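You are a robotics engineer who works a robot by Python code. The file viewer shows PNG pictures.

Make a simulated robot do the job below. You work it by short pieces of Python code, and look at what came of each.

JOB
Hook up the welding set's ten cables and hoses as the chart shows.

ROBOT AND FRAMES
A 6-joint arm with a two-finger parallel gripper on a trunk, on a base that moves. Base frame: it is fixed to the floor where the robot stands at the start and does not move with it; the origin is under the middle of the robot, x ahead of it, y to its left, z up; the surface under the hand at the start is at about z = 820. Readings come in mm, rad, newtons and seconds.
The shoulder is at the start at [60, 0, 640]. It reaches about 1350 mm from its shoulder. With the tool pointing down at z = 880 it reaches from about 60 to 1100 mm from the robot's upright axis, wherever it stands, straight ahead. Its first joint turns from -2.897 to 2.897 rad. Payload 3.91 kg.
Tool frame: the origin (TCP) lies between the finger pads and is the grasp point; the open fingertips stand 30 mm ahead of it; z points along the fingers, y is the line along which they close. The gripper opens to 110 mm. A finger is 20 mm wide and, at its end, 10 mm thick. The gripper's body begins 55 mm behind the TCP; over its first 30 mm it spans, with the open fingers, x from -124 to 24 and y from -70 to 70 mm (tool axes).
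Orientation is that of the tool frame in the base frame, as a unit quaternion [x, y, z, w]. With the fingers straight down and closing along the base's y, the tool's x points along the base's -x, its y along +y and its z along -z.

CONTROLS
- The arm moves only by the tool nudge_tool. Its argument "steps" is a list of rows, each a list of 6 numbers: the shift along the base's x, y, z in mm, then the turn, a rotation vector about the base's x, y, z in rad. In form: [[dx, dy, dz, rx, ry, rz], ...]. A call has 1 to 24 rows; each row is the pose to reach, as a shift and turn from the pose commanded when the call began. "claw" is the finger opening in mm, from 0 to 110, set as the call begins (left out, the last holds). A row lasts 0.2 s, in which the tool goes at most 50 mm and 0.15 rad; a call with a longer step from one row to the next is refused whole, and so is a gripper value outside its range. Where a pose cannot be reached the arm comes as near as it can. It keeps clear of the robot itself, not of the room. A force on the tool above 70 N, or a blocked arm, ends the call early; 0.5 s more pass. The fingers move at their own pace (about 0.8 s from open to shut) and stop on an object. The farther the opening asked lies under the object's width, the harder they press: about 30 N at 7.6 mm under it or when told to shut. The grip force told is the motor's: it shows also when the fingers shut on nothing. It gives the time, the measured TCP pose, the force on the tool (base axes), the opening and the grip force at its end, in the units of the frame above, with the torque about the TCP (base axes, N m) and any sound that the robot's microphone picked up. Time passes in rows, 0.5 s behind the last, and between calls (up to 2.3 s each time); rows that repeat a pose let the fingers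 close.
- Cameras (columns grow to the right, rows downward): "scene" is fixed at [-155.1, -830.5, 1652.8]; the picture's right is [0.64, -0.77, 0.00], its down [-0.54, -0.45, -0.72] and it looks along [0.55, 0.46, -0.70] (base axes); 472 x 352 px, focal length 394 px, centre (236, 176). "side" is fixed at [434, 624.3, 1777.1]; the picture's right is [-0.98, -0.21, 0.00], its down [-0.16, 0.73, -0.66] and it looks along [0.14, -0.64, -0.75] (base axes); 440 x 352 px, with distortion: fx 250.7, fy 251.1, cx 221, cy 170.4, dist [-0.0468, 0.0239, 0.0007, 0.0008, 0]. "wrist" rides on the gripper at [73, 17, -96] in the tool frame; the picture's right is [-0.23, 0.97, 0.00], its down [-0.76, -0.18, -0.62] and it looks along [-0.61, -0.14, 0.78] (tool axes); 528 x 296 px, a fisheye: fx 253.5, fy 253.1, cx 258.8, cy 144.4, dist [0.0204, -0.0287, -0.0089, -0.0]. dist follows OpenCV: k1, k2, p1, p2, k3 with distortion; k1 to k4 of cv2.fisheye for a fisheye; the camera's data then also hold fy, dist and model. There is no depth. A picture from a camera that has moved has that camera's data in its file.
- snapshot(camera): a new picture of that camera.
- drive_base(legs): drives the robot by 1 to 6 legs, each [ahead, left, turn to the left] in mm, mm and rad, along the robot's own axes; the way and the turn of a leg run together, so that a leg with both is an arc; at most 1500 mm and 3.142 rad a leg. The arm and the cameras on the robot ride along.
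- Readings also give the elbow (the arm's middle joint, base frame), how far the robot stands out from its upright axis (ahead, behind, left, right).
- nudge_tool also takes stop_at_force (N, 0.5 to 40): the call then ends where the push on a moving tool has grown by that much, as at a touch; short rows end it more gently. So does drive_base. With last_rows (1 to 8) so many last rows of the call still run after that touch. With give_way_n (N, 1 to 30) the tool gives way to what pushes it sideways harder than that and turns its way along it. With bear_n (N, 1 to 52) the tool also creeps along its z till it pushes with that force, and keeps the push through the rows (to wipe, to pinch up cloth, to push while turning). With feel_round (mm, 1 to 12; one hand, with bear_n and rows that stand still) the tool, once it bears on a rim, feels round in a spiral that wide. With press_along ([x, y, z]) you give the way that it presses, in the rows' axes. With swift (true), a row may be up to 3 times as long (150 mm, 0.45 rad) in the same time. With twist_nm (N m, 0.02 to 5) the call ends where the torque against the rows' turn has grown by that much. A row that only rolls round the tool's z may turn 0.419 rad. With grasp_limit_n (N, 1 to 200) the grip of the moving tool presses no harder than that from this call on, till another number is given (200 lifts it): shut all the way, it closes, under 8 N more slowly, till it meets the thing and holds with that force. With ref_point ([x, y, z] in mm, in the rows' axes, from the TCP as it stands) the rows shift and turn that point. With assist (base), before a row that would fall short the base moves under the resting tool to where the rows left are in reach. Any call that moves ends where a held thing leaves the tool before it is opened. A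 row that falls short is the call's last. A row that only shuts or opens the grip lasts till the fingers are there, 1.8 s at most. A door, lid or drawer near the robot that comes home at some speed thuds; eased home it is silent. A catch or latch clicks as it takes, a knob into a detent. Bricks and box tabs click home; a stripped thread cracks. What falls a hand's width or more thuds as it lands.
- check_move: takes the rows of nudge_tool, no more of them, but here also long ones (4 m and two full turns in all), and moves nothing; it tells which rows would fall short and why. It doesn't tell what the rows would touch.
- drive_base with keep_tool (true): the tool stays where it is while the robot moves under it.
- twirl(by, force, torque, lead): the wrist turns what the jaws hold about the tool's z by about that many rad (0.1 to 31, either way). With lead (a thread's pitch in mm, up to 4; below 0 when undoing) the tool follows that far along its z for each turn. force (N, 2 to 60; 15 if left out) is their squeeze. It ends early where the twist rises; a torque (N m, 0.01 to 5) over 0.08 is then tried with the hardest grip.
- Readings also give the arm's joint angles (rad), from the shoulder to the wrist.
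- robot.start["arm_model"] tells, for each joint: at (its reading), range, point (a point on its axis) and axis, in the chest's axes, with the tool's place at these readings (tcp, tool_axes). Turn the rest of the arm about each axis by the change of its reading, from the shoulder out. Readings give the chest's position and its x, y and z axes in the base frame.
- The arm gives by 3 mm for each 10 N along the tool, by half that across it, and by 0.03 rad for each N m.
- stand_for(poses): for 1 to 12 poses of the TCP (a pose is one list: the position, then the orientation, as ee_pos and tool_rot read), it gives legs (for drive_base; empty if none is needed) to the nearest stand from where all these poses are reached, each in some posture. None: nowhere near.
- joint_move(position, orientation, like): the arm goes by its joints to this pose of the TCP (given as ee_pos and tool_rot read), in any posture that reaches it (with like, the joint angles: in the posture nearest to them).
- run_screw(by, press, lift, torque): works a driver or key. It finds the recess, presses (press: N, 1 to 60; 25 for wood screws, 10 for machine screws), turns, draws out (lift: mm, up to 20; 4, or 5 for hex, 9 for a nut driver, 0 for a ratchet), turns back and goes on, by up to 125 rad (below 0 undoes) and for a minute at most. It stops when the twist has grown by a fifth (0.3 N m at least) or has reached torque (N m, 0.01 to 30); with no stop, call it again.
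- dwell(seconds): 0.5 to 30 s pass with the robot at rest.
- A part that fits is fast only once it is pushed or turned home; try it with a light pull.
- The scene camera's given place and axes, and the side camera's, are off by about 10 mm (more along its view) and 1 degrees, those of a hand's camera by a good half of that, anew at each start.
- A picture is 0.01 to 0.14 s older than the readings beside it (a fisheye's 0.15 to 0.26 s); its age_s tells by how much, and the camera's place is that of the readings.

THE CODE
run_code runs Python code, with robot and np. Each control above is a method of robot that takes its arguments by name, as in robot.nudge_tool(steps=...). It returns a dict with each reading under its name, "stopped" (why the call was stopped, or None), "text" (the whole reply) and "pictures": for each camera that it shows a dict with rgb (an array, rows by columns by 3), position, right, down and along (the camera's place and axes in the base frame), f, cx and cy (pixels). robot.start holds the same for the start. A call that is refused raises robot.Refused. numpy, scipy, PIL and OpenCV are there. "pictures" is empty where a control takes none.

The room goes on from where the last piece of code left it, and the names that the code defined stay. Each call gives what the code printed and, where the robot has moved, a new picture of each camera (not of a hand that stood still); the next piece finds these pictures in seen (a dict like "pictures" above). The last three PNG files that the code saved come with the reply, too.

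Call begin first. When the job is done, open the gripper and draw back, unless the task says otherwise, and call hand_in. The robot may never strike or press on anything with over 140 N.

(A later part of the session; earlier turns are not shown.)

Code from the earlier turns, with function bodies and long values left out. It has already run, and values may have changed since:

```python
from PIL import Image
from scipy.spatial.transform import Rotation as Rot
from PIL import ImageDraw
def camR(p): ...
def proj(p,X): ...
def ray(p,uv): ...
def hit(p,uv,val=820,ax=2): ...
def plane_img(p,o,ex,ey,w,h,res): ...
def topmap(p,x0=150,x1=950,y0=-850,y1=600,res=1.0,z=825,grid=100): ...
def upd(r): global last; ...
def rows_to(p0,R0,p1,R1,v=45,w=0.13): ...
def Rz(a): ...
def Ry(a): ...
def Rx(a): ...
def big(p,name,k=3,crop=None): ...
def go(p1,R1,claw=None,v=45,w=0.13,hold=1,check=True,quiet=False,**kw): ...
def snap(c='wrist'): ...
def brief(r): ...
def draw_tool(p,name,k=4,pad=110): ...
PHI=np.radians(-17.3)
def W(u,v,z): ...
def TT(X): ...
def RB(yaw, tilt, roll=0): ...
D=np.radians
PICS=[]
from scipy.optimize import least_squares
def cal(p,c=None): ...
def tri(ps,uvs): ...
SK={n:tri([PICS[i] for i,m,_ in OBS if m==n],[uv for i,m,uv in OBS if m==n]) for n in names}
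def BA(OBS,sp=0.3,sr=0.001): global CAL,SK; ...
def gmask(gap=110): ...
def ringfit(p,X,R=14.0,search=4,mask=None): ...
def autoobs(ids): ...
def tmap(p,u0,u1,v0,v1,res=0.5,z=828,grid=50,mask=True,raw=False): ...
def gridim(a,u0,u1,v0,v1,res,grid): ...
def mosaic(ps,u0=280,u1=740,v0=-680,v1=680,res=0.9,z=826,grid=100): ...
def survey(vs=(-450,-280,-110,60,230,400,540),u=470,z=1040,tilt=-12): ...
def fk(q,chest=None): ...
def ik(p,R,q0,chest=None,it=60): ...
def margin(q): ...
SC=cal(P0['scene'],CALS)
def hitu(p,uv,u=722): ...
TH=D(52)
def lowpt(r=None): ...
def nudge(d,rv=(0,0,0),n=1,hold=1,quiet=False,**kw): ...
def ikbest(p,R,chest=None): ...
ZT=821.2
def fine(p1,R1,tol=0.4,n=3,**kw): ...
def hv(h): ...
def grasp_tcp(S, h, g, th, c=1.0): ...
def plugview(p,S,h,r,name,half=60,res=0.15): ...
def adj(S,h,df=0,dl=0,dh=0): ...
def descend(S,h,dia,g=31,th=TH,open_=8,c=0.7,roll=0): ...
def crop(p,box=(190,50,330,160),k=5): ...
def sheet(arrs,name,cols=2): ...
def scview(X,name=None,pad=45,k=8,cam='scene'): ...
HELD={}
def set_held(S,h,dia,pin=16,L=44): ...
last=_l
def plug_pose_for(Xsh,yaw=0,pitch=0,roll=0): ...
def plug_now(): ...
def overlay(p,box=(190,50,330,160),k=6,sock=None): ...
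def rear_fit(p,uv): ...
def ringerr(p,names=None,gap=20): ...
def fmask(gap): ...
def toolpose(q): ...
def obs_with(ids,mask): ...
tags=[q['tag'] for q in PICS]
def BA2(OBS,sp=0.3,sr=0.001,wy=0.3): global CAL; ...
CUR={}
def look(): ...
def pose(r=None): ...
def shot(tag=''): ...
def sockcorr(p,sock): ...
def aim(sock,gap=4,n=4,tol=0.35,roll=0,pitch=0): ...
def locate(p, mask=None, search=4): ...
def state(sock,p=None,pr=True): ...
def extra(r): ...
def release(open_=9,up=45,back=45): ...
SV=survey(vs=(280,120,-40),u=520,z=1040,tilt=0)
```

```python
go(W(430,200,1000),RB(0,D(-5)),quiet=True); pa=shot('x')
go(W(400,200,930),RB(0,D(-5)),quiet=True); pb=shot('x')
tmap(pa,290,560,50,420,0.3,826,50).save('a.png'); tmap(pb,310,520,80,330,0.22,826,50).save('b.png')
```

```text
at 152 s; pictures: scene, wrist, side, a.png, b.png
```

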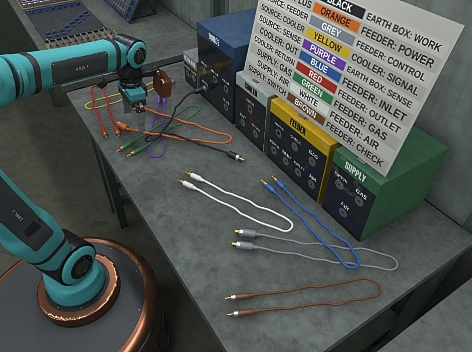

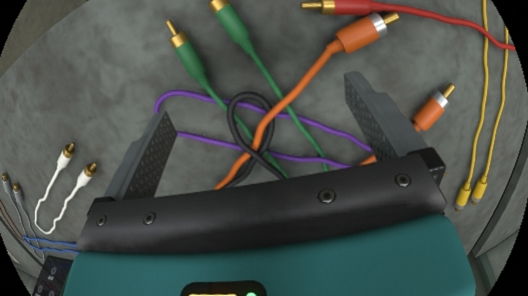

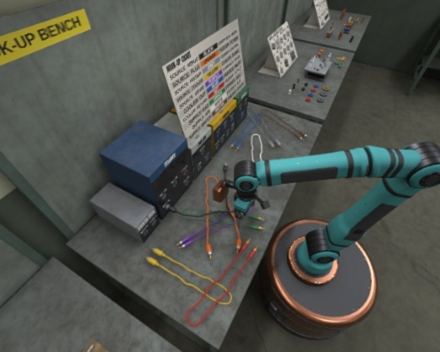

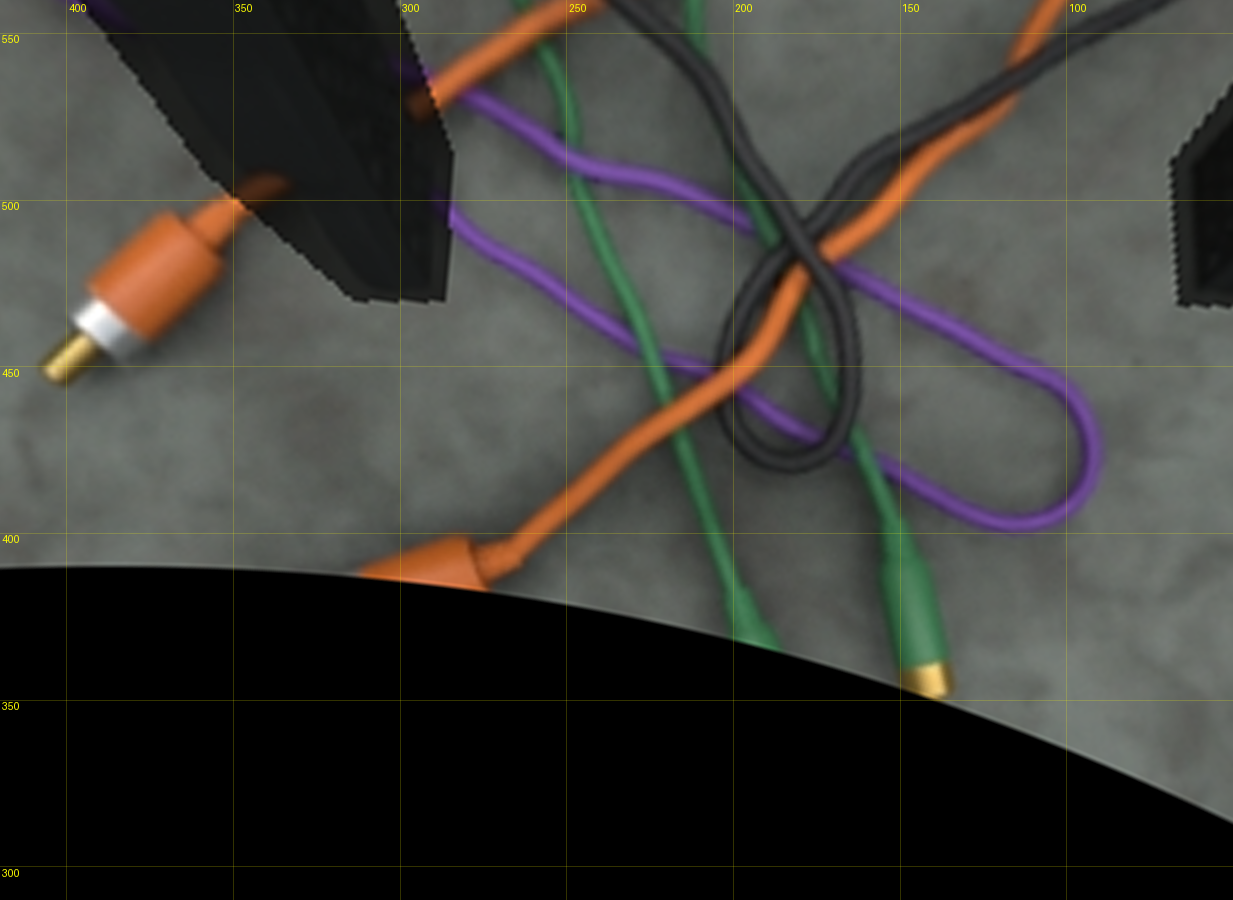

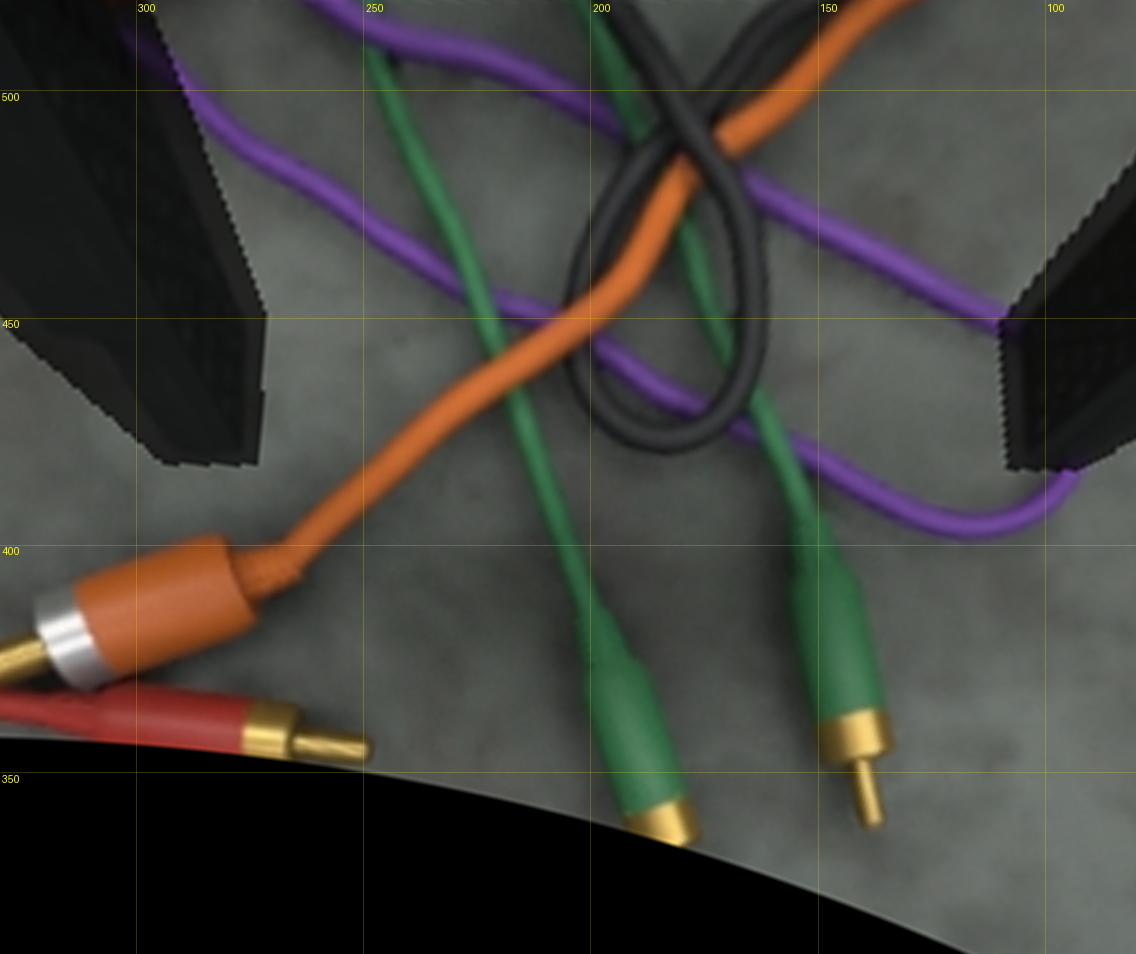

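```python
g=PICS[tags.index('g')]; print('plug axis z at grasp',(g['tp']+g['tR']@HELD['sh'])[2]-10.75, 'lowpt',min((g['tp']+g['tR']@np.array([10,y,30]))[2] for y in(-8,8)))
ZP=819.4; YOFF=0.7
def plugview(p,S,h,r,name,half=45,res=0.16):
    q=cal(p); f=hv(h); l=hv(h+np.pi/2); n=int(2*half/res)
    C=W(S[0],S[1],ZP+r)-20*f
    a=plane_img(q,C+half*(f+l),-l,-f,n,n,res); a=(255*(a/255.)**0.8).astype(np.uint8); im=Image.fromarray(a); d=ImageDraw.Draw(im,'RGBA')
    for k in range(-40,41,10):
        y=(half-k)/res; d.line([(0,y),(n,y)],fill=(255,255,0,130 if k==20 else 40)); d.text((2,y),str(k-20),fill='yellow')
        d.line([(y,0),(y,n)],fill=(255,255,0,130 if k==0 else 40)); d.text((y+2,2),str(k),fill='yellow')
    if name: im.save(name)
    return im
def hover(S,h,r,name='a.png',z=915,tilt=0,yaw=None,ahead=12):
    yw=h if yaw is None else yaw
    go(W(S[0],S[1],z)+hv(yw)*ahead+hv(yw+np.pi/2)*-10,RB(yw,D(tilt)),claw=110,quiet=True)
    p=shot('hv'); return plugview(p,S,h,r,name)
go(W(430,100,1000),RB(D(40),0),quiet=True)
S=(431,-56);h=D(114)
hover(S,h,8)
```

```text
plug axis z at grasp 820.5059695989979 lowpt 822.2489911980045
at 157 s; pictures: scene, wrist, side, a.png
```

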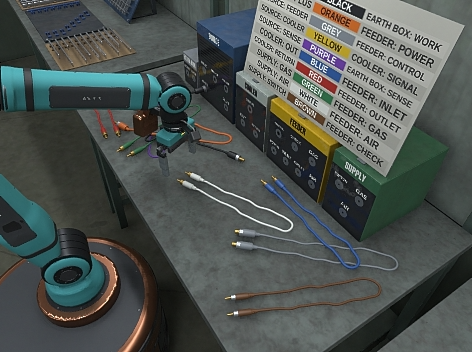

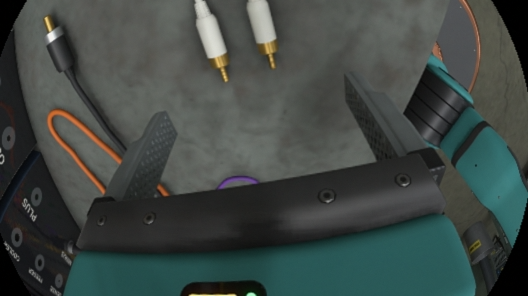

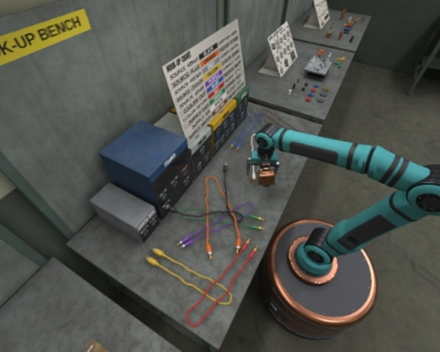

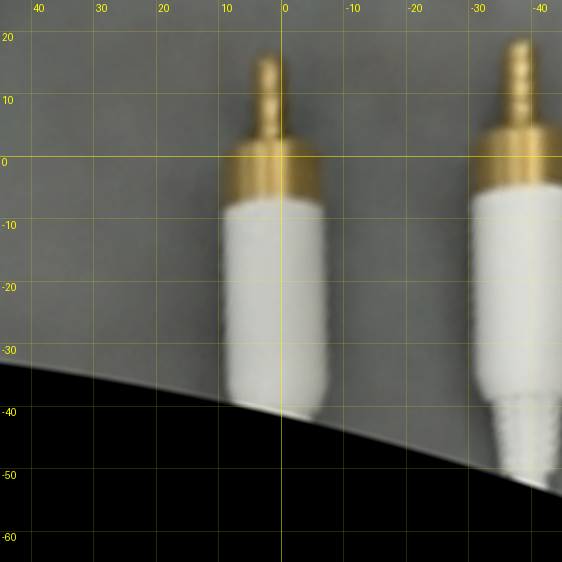

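```python
def lowpt(r=None):
    t,R=pose(r); return min((t+R@np.array([x,y,30]) for x in(-10,10) for y in(-8,8)),key=lambda a:a[2])
def set_held(S,h,dia,pin=16,L=44):
    t,R=pose()
    sh=R.T@(W(S[0],S[1],ZP+dia/2)-t); ax=R.T@hv(h); ax[1]=0; ax/=np.linalg.norm(ax); sh[1]=YOFF
    HELD.update(sh=sh,ax=ax,dia=dia,pin=pin,L=L); print('held',sh,np.degrees(np.arctan2(ax[2],-ax[0])))
def descend(S,h,dia,g=31,th=TH,open_=9,c=0.5,roll=0,hi=60):
    R=RB(h,th,roll); P=grasp_tcp(S,h,g,th,c)-YOFF*R[:,1]
    go(P+[0,0,hi],R,claw=dia+open_,quiet=True,hold=2)
    go(P+[0,0,24],R,quiet=True,v=20,hold=2,stop_at_force=6)
    r=go(P+[0,0,4],R,v=2.5,quiet=True,stop_at_force=5)
    if not r['stopped']: r=go(P,R,v=1,quiet=True,stop_at_force=3)
    t,Rm=pose(); print('err',(t-P)@Rz(PHI+h),'low',round(lowpt()[2]-ZT,1),'F',r['wrist_force'],r['moment'],'q',r['joint angles'])
    return P,R
BOX=(215,70,290,145)
def pick(S,h,dia,pin,L,g=31,lift=60,**kw):
    P,R=descend(S,h,dia,g,**kw)
    if lowpt()[2]-ZT>2.2: print('NOT DOWN'); big(look(),'a.png',2); return False
    r=nudge([0,0,0],hold=5,claw=0,quiet=True); p1=shot('g'); set_held(S,h,dia,pin,L)
    r=nudge([0,0,lift],n=5,hold=1,quiet=True); p2=shot('g2'); print('gap',r['finger_gap'],r['gripper_force'],r['wrist_force'],extra(r))
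    sheet([overlay(p1,BOX,6),overlay(p2,BOX,6)],'a.png'); return True
S,h=adj(S,h,1.5,1.5,0.7)
pick(S,h,16.2,15,42,g=30)
```

```text
err [-0.12   1.367  0.27 ] low 0.7 F [-0.2, 0.5, -0.2] [-0.02, -0.03, -0.03] q [0.824, -0.007, 0.0, 2.149, 0.487, 1.778, -2.62]
held [-12.96    0.7    50.365] 52.15517441330654
gap 14.4 30.1 [0.4, 0.4, 0.0]
at 170 s; pictures: scene, wrist, side, a.png
```

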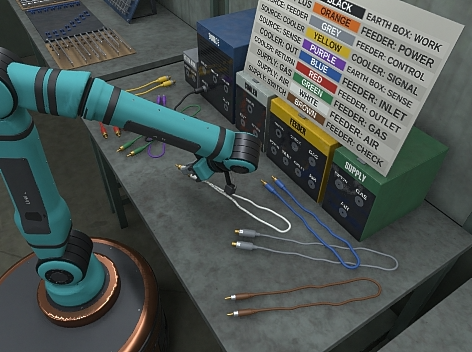

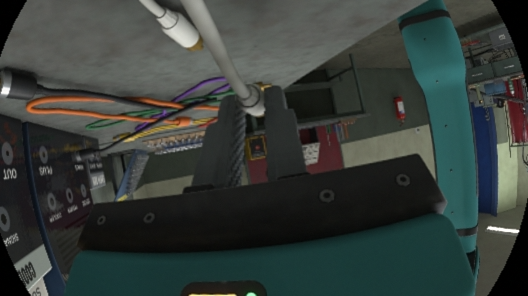

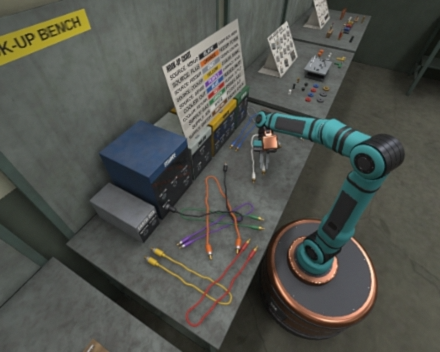

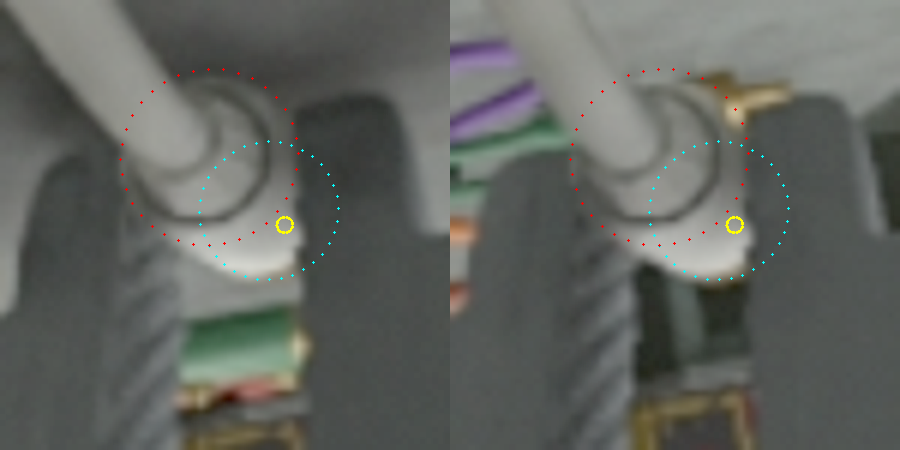

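```python
def carry(wps,v=25,w=0.09):
    for (u,vv,z,hd) in wps:
        r=go(*plug_pose_for(W(u,vv,z),D(hd)),v=v,w=w,quiet=True,hold=0)
        F=np.linalg.norm(r['wrist_force'])
        if r['stopped'] or F>4 or extra(r) or r['finger_gap']<HELD['dia']-4.5:
            print('carry alarm',(u,vv,z,hd),r['wrist_force'],r['finger_gap'],extra(r)); return False
    return True
def aim(sock,gap=4,n=5,tol=0.45,roll=0,pitch=0,dv=0.6,dz=-0.3):
    for i in range(n):
        e,X,at=state(sock,shot('aim'),pr=False); L=CUR['loc']
        if np.hypot(e[1]-dv,e[2]-dz)<tol and abs(e[0]+gap)<1.5 and abs(at[1])<0.012 and abs(at[2]-np.sin(pitch))<0.012: break
        P,R=plug_pose_for(X+W(-gap,dv,dz)-HELD['pin']*W(np.cos(pitch),0,np.sin(pitch)),0,pitch,roll)
        rows=rows_to(L['tp'],L['tR'],P,R,8,0.05)
        upd(robot.nudge_tool(steps=rows+[rows[-1]],stop_at_force=6))
        if last['stopped']: print('aim stopped'); break
    return state(sock,shot('aim'))
def Fu(): return TT(last.get('mean force',last['wrist_force']))[0]
def insert(sock,fmax=20):
    snapd=False
    e,X,at=state(sock,pr=False)
    r=nudge(W(-e[0]+5,0,0),n=9,hold=2,stop_at_force=7,quiet=True); e,X,at=state(sock); snapd|='snap' in extra(r)
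    if e[0]<3.2 and Fu()<-2.5:
        print('BLOCKED at face'); nudge(W(-8,0,0),n=2,quiet=True); return False
    for i in range(14):
        gap=HELD['pin']-e[0]
        step=float(np.clip(gap+1,1.5,5)) if Fu()>-9 else 1.5
        r=nudge(W(step,0,0),n=3,hold=2,stop_at_force=14,quiet=True); e,X,at=state(sock); snapd|='snap' in extra(r)
        if snapd and Fu()<-12 or Fu()<-fmax: break
    if not snapd: print('NO SNAP'); return False
    e0=e[0]
    r=nudge(W((Fu()-1)/3.3,0,0),n=3,hold=2,quiet=True)
    for i in range(5):
        if Fu()>3.5: break
        r=nudge(W(-1.2,0,0),hold=2,quiet=True)
    e,X,at=state(sock); ok=abs(e[0]-e0)<0.7 and Fu()>3
    print('SEATED' if ok else 'CHECK',sock,'pull',round(Fu(),1),'moved',round(e[0]-e0,2)); return ok
def approach(sock,**kw):
    tp=plug_pose_for(SK[sock]-W(HELD['pin']+20,0,0),0,kw.get('pitch',0),kw.get('roll',0)); r=go(*tp,v=15,quiet=True,stop_at_force=8)
    e=aim(sock,**kw); return overlay(CUR['loc'],BOX,6,sock)
if carry([(420,-130,980,100),(470,-250,990,45),(560,-300,960,0),(650,-300,900,0)]):
    approach('F_AIR').save('a.png')
```

```text
Traceback (most recent call last):
  File "code30", line 41, in <module>
    if carry([(420,-130,980,100),(470,-250,990,45),(560,-300,960,0),(650,-300,900,0)]):
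       ~~~~~^^^^^^^^^^^^^^^^^^^^^^^^^^^^^^^^^^^^^^^^^^^^^^^^^^^^^^^^^^^^^^^^^^^^^^^^^^
  File "code30", line 4, in carry
    r=go(*plug_pose_for(W(u,vv,z),D(hd)),v=v,w=w,quiet=True,hold=0)
  File "code4", line 14, in go
    if not t.startswith('every row'): raise Exception(t)
                                      ^^^^^^^^^^^^^^^^^^
Exception: would fall short: row 4, 5 (row 4: the arm would meet the robot's body; short by 27.0 mm and 0.052 rad; no clear posture reaches the last pose from here; it does with the base -71.0 mm ahead and 71.0 to the left; it does with the tool turned by [-0.017, -0.157, -0.209] rad about the base axes; with assist the robot looks for a place from which the rows are in reach)
at 170 s; pictures: scene, wrist, side
```

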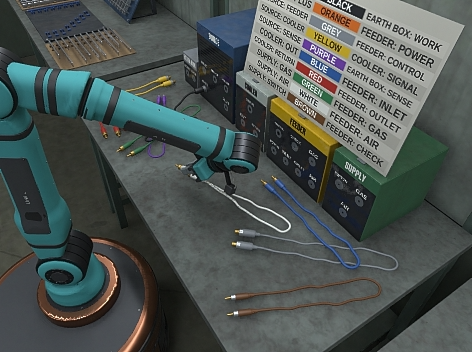

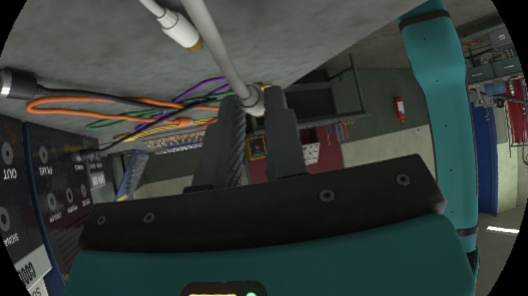

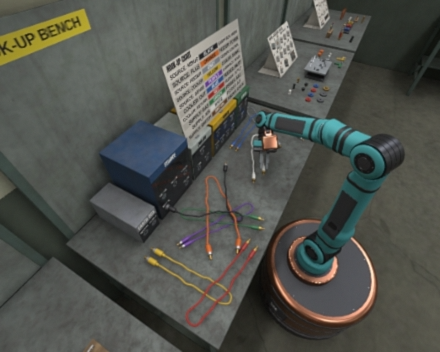

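```python
def checkwps(wps):
    p0,R0=pose(); rows=[]; pp,RR=p0,R0
    for (u,vv,z,hd) in wps:
        P,R=plug_pose_for(W(u,vv,z),D(hd))
        rows.append(list(P-p0)+list(Rot.from_matrix(R@R0.T).as_rotvec()))
    return robot.check_move(steps=rows)['text']
w=[(470,-110,920,80),(520,-220,970,40),(580,-300,950,0),(650,-300,900,0)]
print(checkwps(w))
if carry(w):
    approach('F_AIR').save('a.png')
```

```text
every row is in reach
  tip du -4.1 dv -0.24 dz -0.66 | gap 19.1 | yaw -0.1 pitch -0.2 | n 4 | F [-0.1  0.1 -0.5] M [-0.03  0.   -0.03] grip 14.4
at 190 s; pictures: scene, wrist, side, a.png
```

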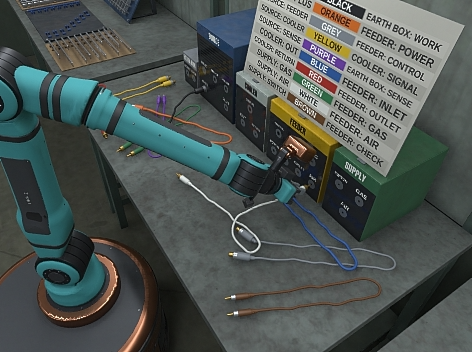

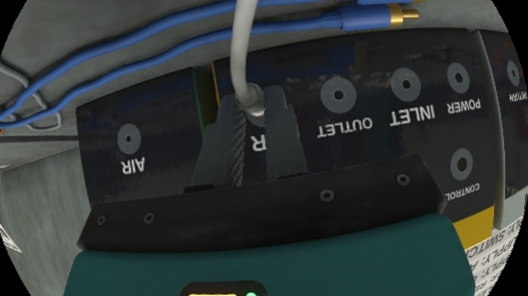

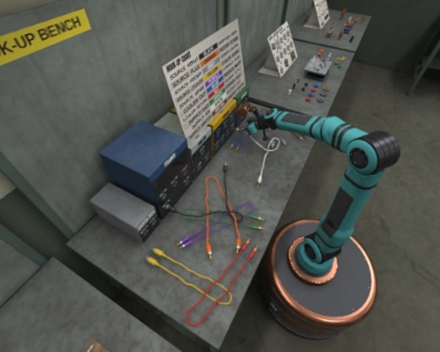

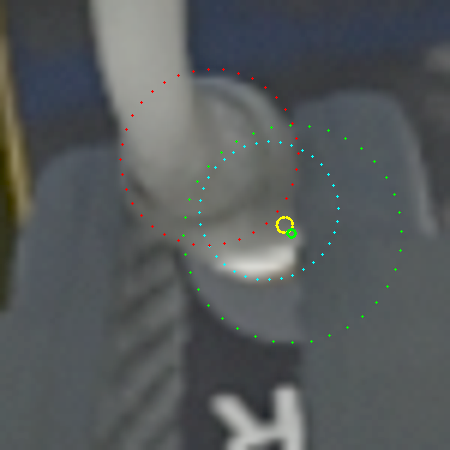

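```python
ok=insert('F_AIR')
if ok:
    release(); big(look(),'a.png',1.5)
```

```text
tip du 4.5 dv 0.35 dz -0.20 | gap 10.5 | yaw 0.2 pitch -0.0 | n 5 | F [-1.7  2.  -0.5] M [0.04 0.05 0.04] grip 14.4 
  tip du 8.8 dv 0.35 dz -0.19 | gap 6.2 | yaw 0.2 pitch -0.1 | n 5 | F [-3.5  1.3 -1.3] M [0.04 0.11 0.11] grip 14.4 
  tip du 11.5 dv 0.36 dz -0.22 | gap 3.5 | yaw 0.2 pitch -0.5 | n 5 | F [-12.4   1.   -1.7] M [0.01 0.33 0.06] grip 14.4 
  tip du 13.7 dv 0.35 dz -0.22 | gap 1.3 | yaw 0.3 pitch -0.4 | n 5 | F [-9.8  2.5 -2.2] M [0.03 0.31 0.14] grip 14.4 
  tip du 14.8 dv 0.33 dz -0.20 | gap 0.2 | yaw 0.2 pitch -0.2 | n 5 | F [-9.5  1.8 -0.2] M [0.05 0.18 0.1 ] grip 14.4 heard: snap
  tip du 15.5 dv 0.35 dz -0.22 | gap -0.5 | yaw 0.2 pitch -0.2 | n 5 | F [-13.    1.3  -0.6] M [0.05 0.22 0.03] grip 14.4 
  tip du 15.5 dv 0.35 dz -0.14 | gap -0.5 | yaw -0.1 pitch 0.3 | n 5 | F [ 6.1 -1.  -0.8] M [-0.02 -0.09 -0.09] grip 14.4 
SEATED F_AIR pull 6.1 moved -0.08
released  [0.0, -0.9, 0.3]
at 205 s; pictures: scene, wrist, side, a.png
```

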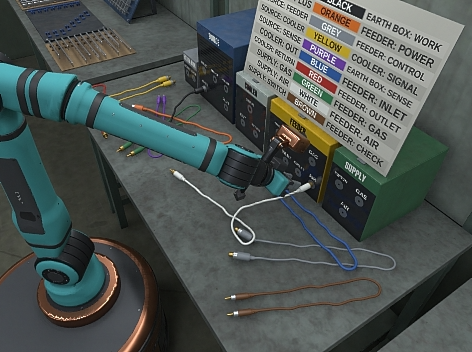

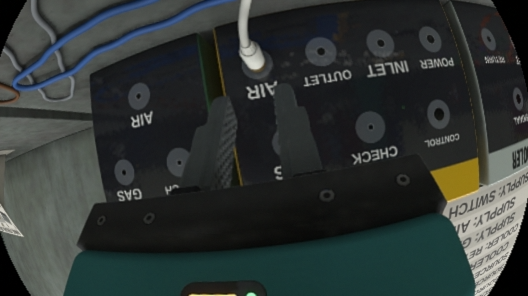

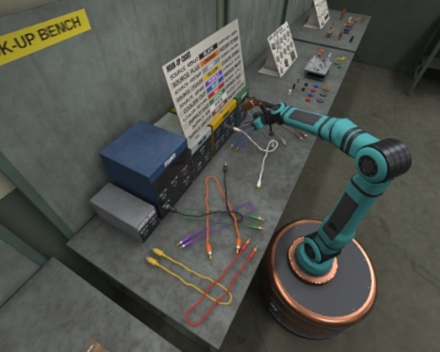

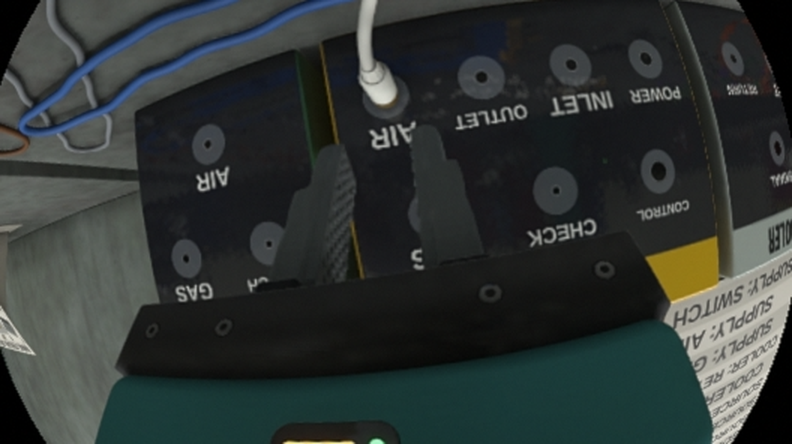

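```python
def rough(tip,rear,pin=15):
    a=TT(hit(SC,tip,828)[0]);b=TT(hit(SC,rear,828)[0]); h=np.arctan2(a[1]-b[1],a[0]-b[0])
    S=(a[0]-pin*np.cos(h),a[1]-pin*np.sin(h)); print(np.round(S),round(np.degrees(h))); return S,h
def hover(S,h,r,name='a.png',z=915,tilt=0,yaw=None,ahead=-12):
    yw=h if yaw is None else yaw
    go(W(S[0],S[1],z)+hv(yw)*ahead+hv(yw+np.pi/2)*-10,RB(yw,D(tilt)),claw=110,quiet=True)
    p=shot('hv'); return plugview(p,S,h,r,name)
def gow(u,v,z,yaw,tilt,**kw): return go(W(u,v,z),RB(D(yaw),D(tilt)),quiet=True,**kw)
S,h=rough((169,169),(184,180))
gow(540,-240,1000,20,20)
hover(S,h,8);
```

```text
[428.  -3.] 104
at 212 s; pictures: scene, wrist, side, a.png
```

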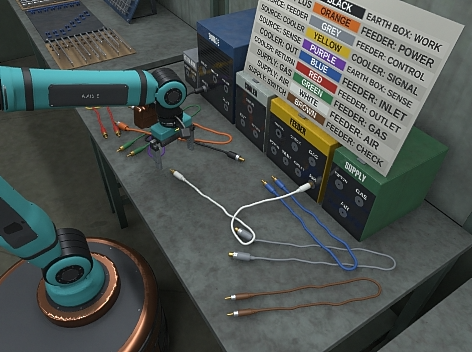

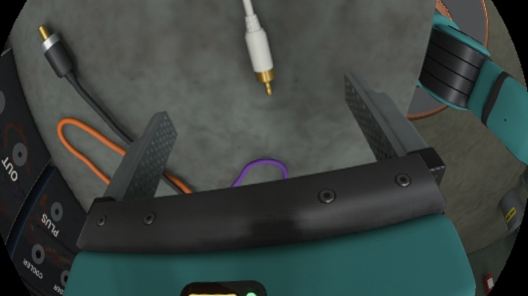

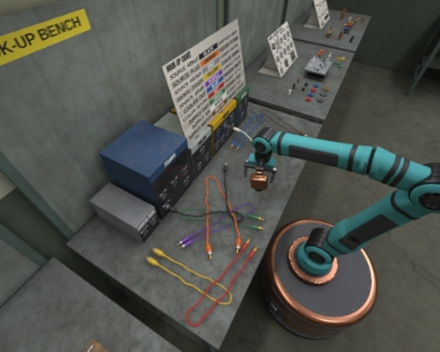

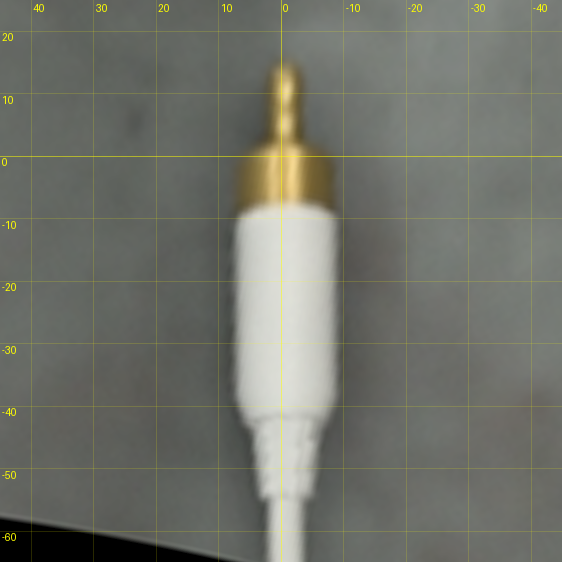

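```python
S,h=adj(S,h,0,-0.7,0)
if pick(S,h,16.2,15,42,g=30):
    w=[(480,-80,920,75),(520,-250,980,35),(570,-426,960,0),(650,-426,900,0)]
    print(checkwps(w))
    if carry(w): approach('S_AIR').save('b.png')
```

```text
err [0.201 1.362 0.662] low 1.2 F [0.9, -0.2, 0.4] [0.0, -0.02, -0.01] q [0.794, -0.094, 0.0, 2.238, 0.634, 1.677, -2.464]
held [-12.447   0.7    50.466] 52.10069916122047
gap 14.4 30.3 [-0.7, -0.6, 0.6] 
every row is in reach
  tip du -4.0 dv 0.77 dz -0.00 | gap 19.0 | yaw 0.1 pitch 0.0 | n 2 | F [-0.3  0.2 -0.2] M [ 0.02 -0.    0.02] grip 14.4
at 240 s; pictures: scene, wrist, side, a.png, b.png
```

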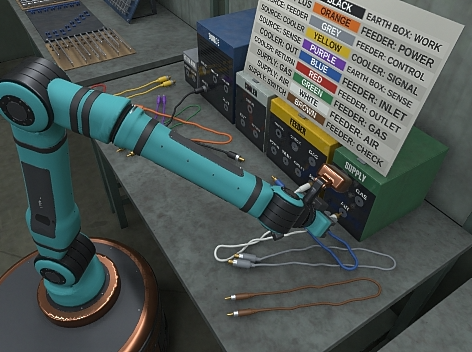

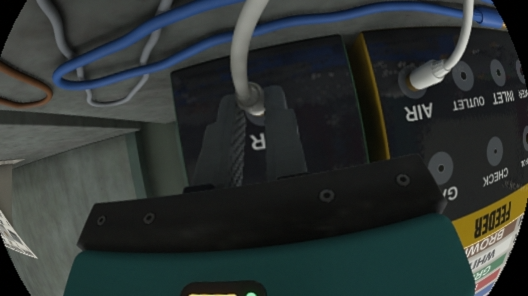

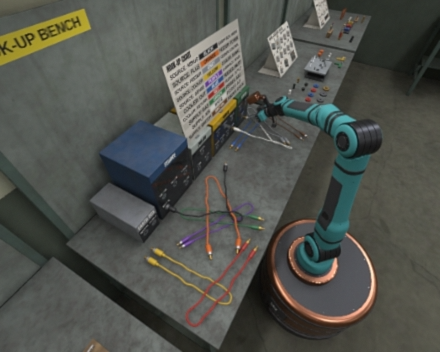

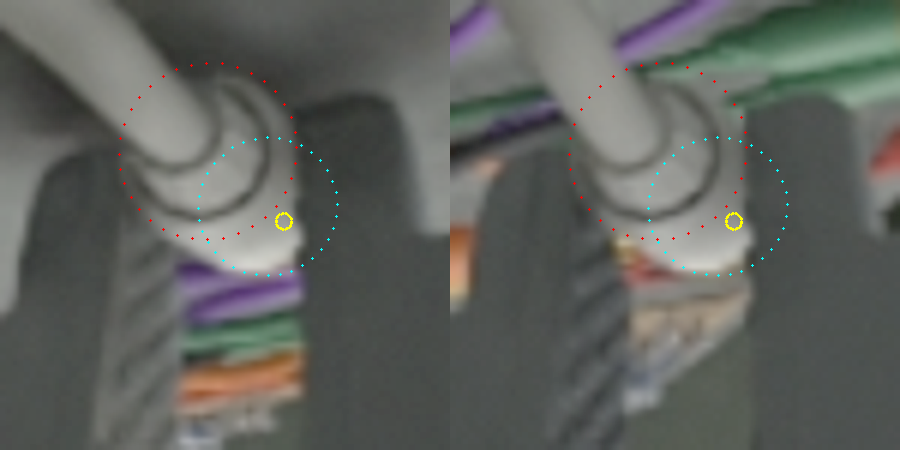

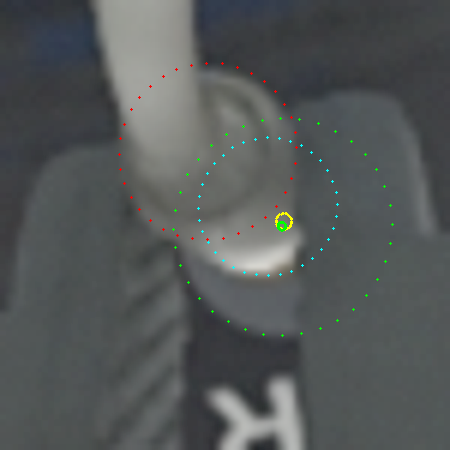

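```python
ok=insert('S_AIR')
if ok:
    release()
    gow(540,-426,1040,0,20,claw=110)
    SV=survey(vs=(-450,-280,-110,60,230,400),u=490,z=1060,tilt=-7)
    mosaic(SV).save('m.png')
```

```text
tip du 4.1 dv 0.74 dz -0.56 | gap 10.9 | yaw 0.3 pitch 0.1 | n 2 | F [-4.   1.4  1.1] M [ 0.05 -0.03  0.02] grip 14.4 
  tip du 8.2 dv 0.55 dz -0.40 | gap 6.8 | yaw 0.4 pitch -0.0 | n 2 | F [-5.5  2.2  2.2] M [ 0.03 -0.04  0.11] grip 14.4 
  tip du 11.0 dv 0.94 dz -0.53 | gap 4.0 | yaw 0.3 pitch -0.2 | n 2 | F [-12.6   2.5   1.6] M [0.04 0.11 0.08] grip 14.4 
  tip du 13.6 dv 0.72 dz -0.87 | gap 1.4 | yaw 0.3 pitch -0.4 | n 2 | F [-10.5   2.4   1.7] M [0.05 0.11 0.1 ] grip 14.4 heard: snap
  tip du 14.9 dv 1.19 dz -0.71 | gap 0.1 | yaw 0.3 pitch -0.4 | n 2 | F [-10.5   2.    1. ] M [0.04 0.14 0.05] grip 14.4 
  tip du 14.8 dv 0.88 dz -0.75 | gap 0.2 | yaw 0.2 pitch -0.4 | n 2 | F [-15.4   1.5   0.9] M [0.05 0.2  0.05] grip 14.4 
  tip du 14.8 dv 0.81 dz -0.69 | gap 0.2 | yaw 0.1 pitch 0.5 | n 2 | F [ 7.2 -0.4  3.3] M [ 0.01 -0.32 -0.09] grip 14.4 
SEATED S_AIR pull 7.2 moved 0.03
released  [0.1, 0.9, 0.1]
at 269 s; pictures: scene, wrist, side, m.png
```

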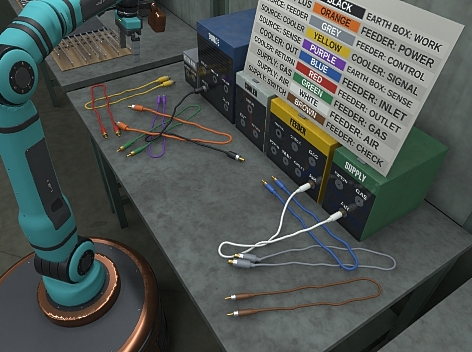

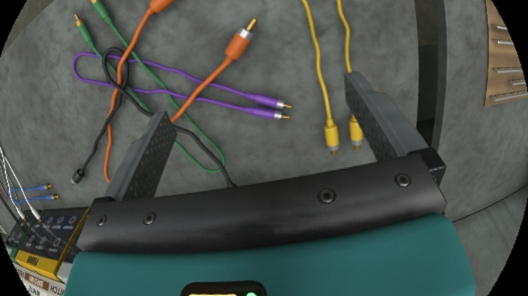

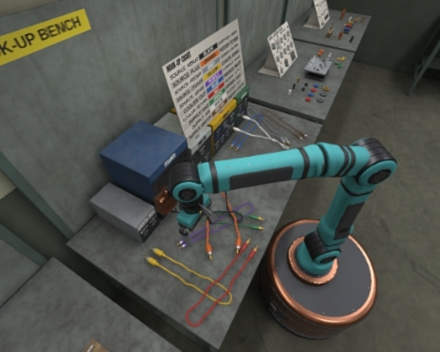

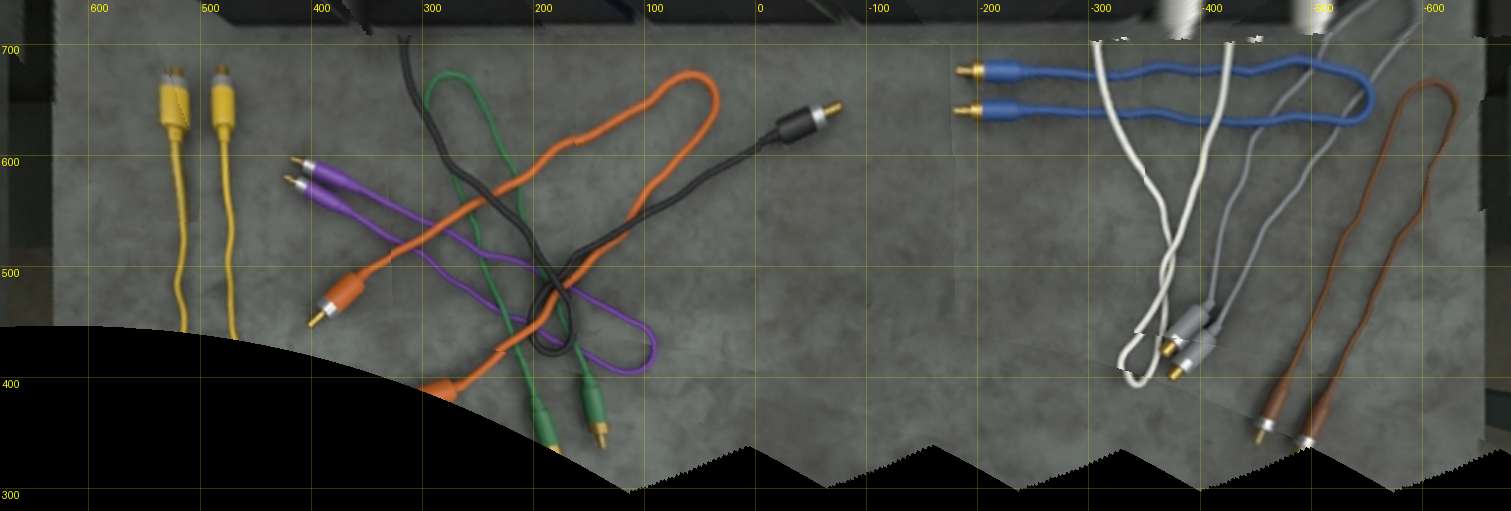

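```python
gow(520,120,1040,-20,15)
gow(590,70,930,-35,22)
p=shot('x'); tmap(p,540,715,-80,160,0.3,823,20).save('a.png')
```

```text
at 273 s; pictures: scene, wrist, side, a.png
```

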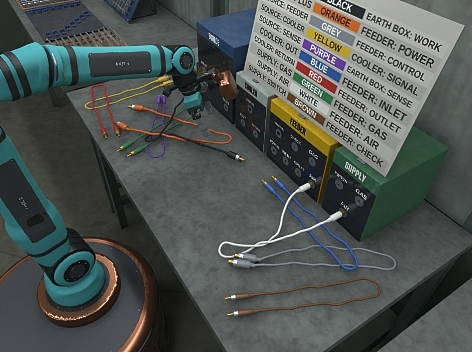

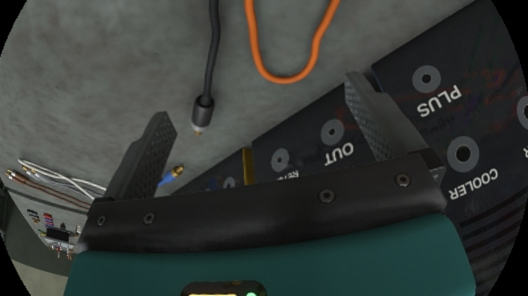

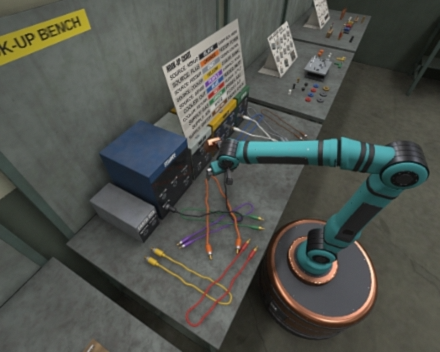

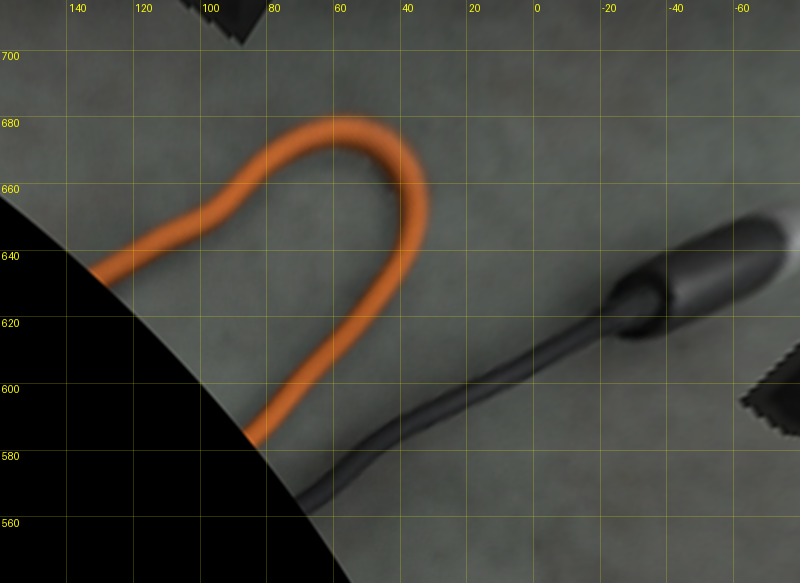

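```python
def grab_cable(S,h,dia=7,th=D(20),open_=14,limit=None):
    P,R=descend(S,h,dia,g=3,th=th,open_=open_,c=0.3,hi=50)
    r=nudge([0,0,0],hold=5,claw=0,quiet=True); print('gap',r['finger_gap'],r['gripper_force']); return r
def drag(wps,tilt,f=5,v=15):
    for (u,vv,z,yaw) in wps:
        r=go(W(u,vv,z),RB(D(yaw),D(tilt)),v=v,w=0.06,hold=0,quiet=True,stop_at_force=f)
        print((u,vv,z),TT(r['wrist_force']),r['finger_gap'],extra(r))
        if r['stopped']: return False
    return True
def sc(name='s.png',box=(60,50,420,340),k=3): 
    p=snap('scene'); big(p,name,k,box)
grab_cable((622,51),D(-42),th=D(35))
drag([(620,50,880,-42),(630,-40,882,-60),(620,-120,882,-75)],35)
sc(box=(60,50,300,230),k=4)
```

```text
err [-0.372  0.271  1.485] low 1.8 F [0.2, -0.6, 0.2] [-0.01, 0.03, 0.01] q [0.051, -0.122, 0.0, 2.173, -0.688, 0.85, 1.389]
gap 6.2 30.0
(620, 50, 880) [-0.351  1.462 -0.9  ] 6.2 
(630, -40, 882) [-1.305  1.165 -1.2  ] 6.2 
(620, -120, 882) [-0.977  1.791  0.2  ] 6.2
at 292 s; pictures: scene, wrist, side, s.png
```

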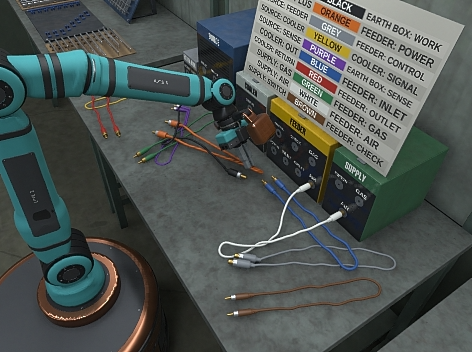

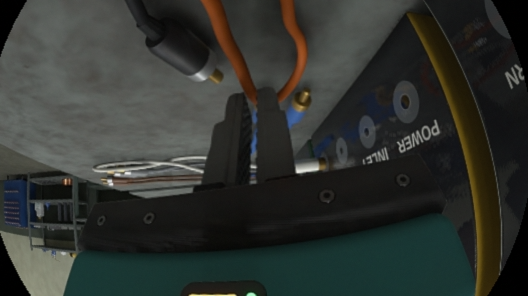

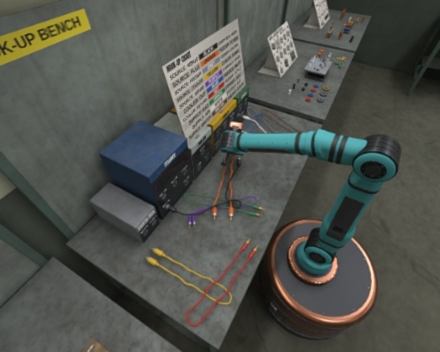

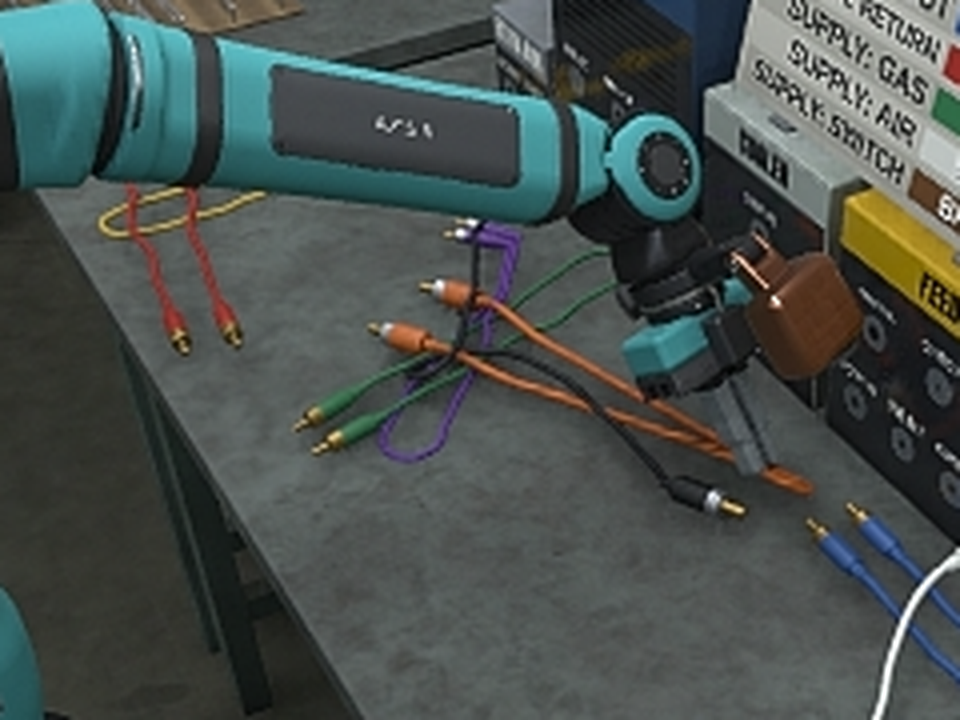

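```python
drag([(600,-170,890,-85),(570,-220,895,-90)],35,f=4)
big(snap('side'),'s.png',6,(150,130,290,260))
```

```text
(600, -170, 890) [-0.404  1.969  0.5  ] 6.2 
(570, -220, 895) [-0.202  0.984 -0.4  ] 6.2
at 299 s; pictures: scene, wrist, side, s.png
```

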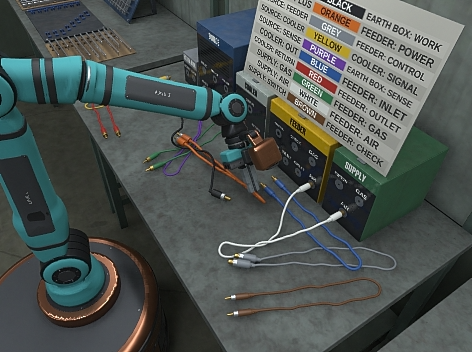

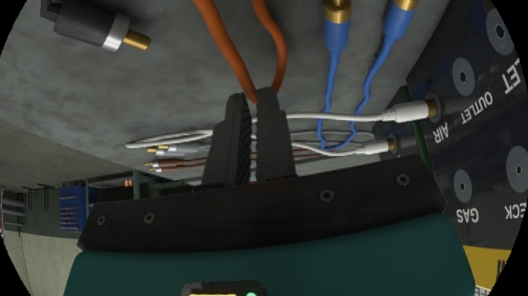

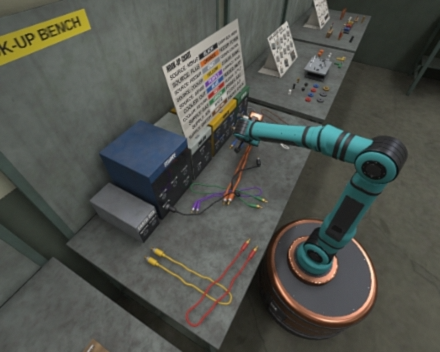

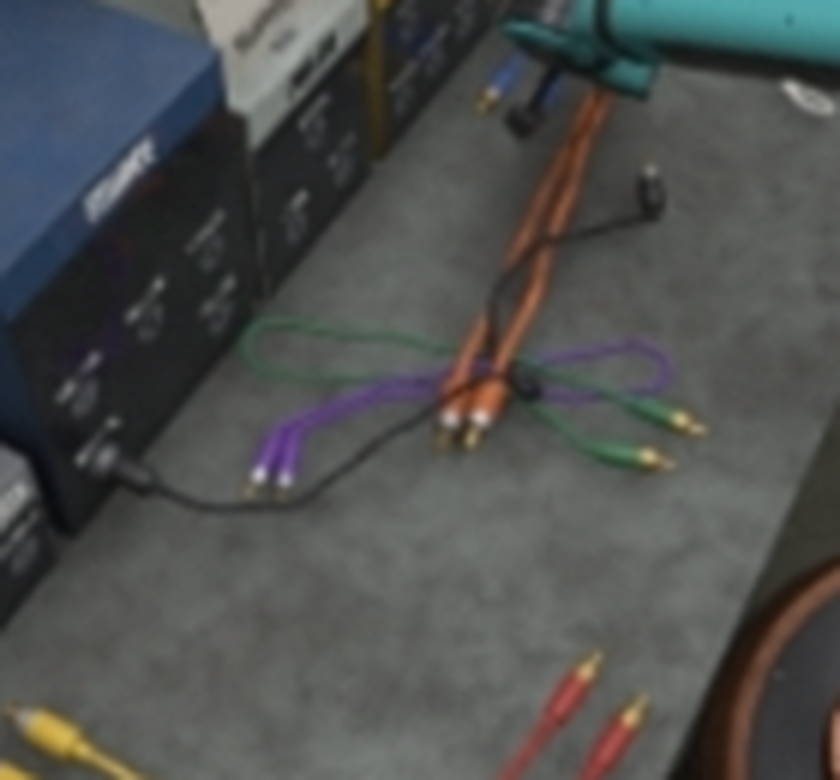

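```python
def avgsnap(c,n=4):
    p=snap(c); p['rgb']=np.mean([p['rgb']]+[snap(c)['rgb'] for _ in range(n-1)],0).astype(np.uint8); return p
big(avgsnap('scene'),'s.png',8,(135,95,265,210))
```

```text
at 299 s; pictures: s.png
```

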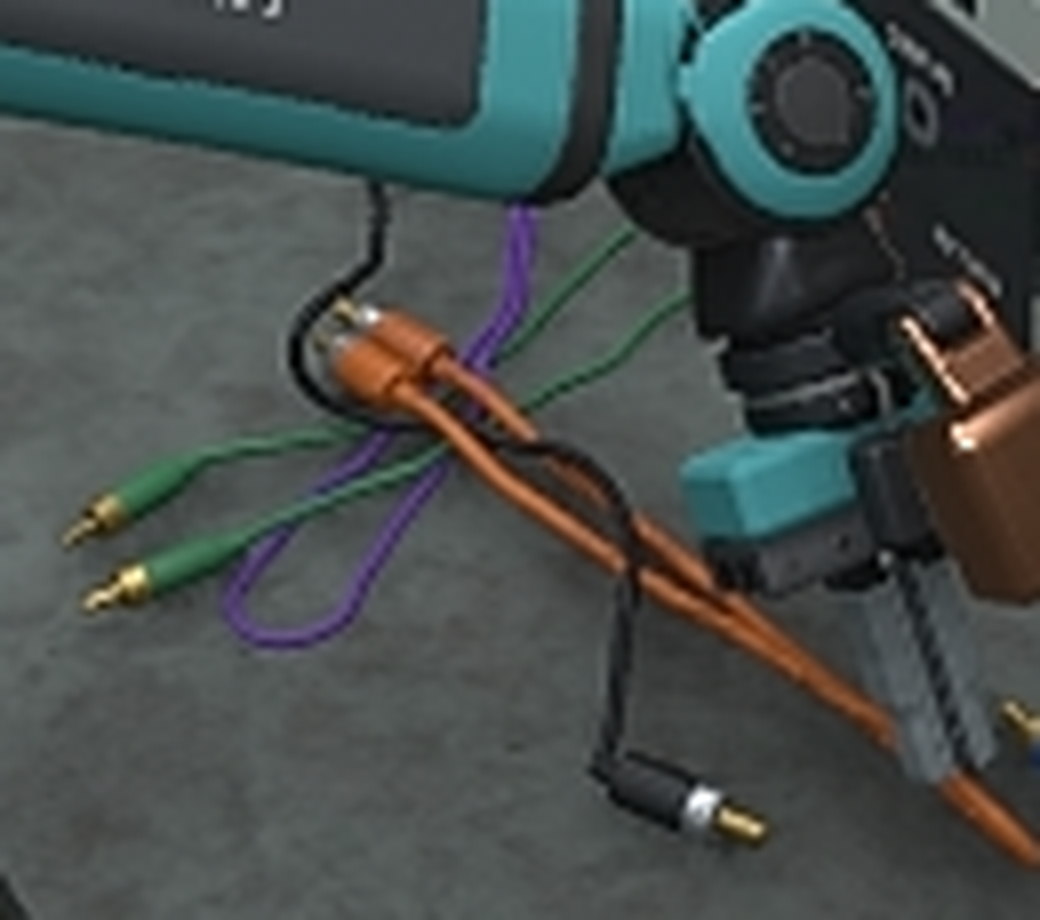

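```python
drag([(510,-270,900,-100),(440,-300,900,-115)],35,f=4)
big(avgsnap('scene'),'s.png',6,(135,95,295,250))
```

```text
(510, -270, 900) [ 0.681  0.84  -1.3  ] 6.2 
(440, -300, 900) [0.897 2.165 0.   ] 6.2
at 307 s; pictures: scene, wrist, side, s.png
```

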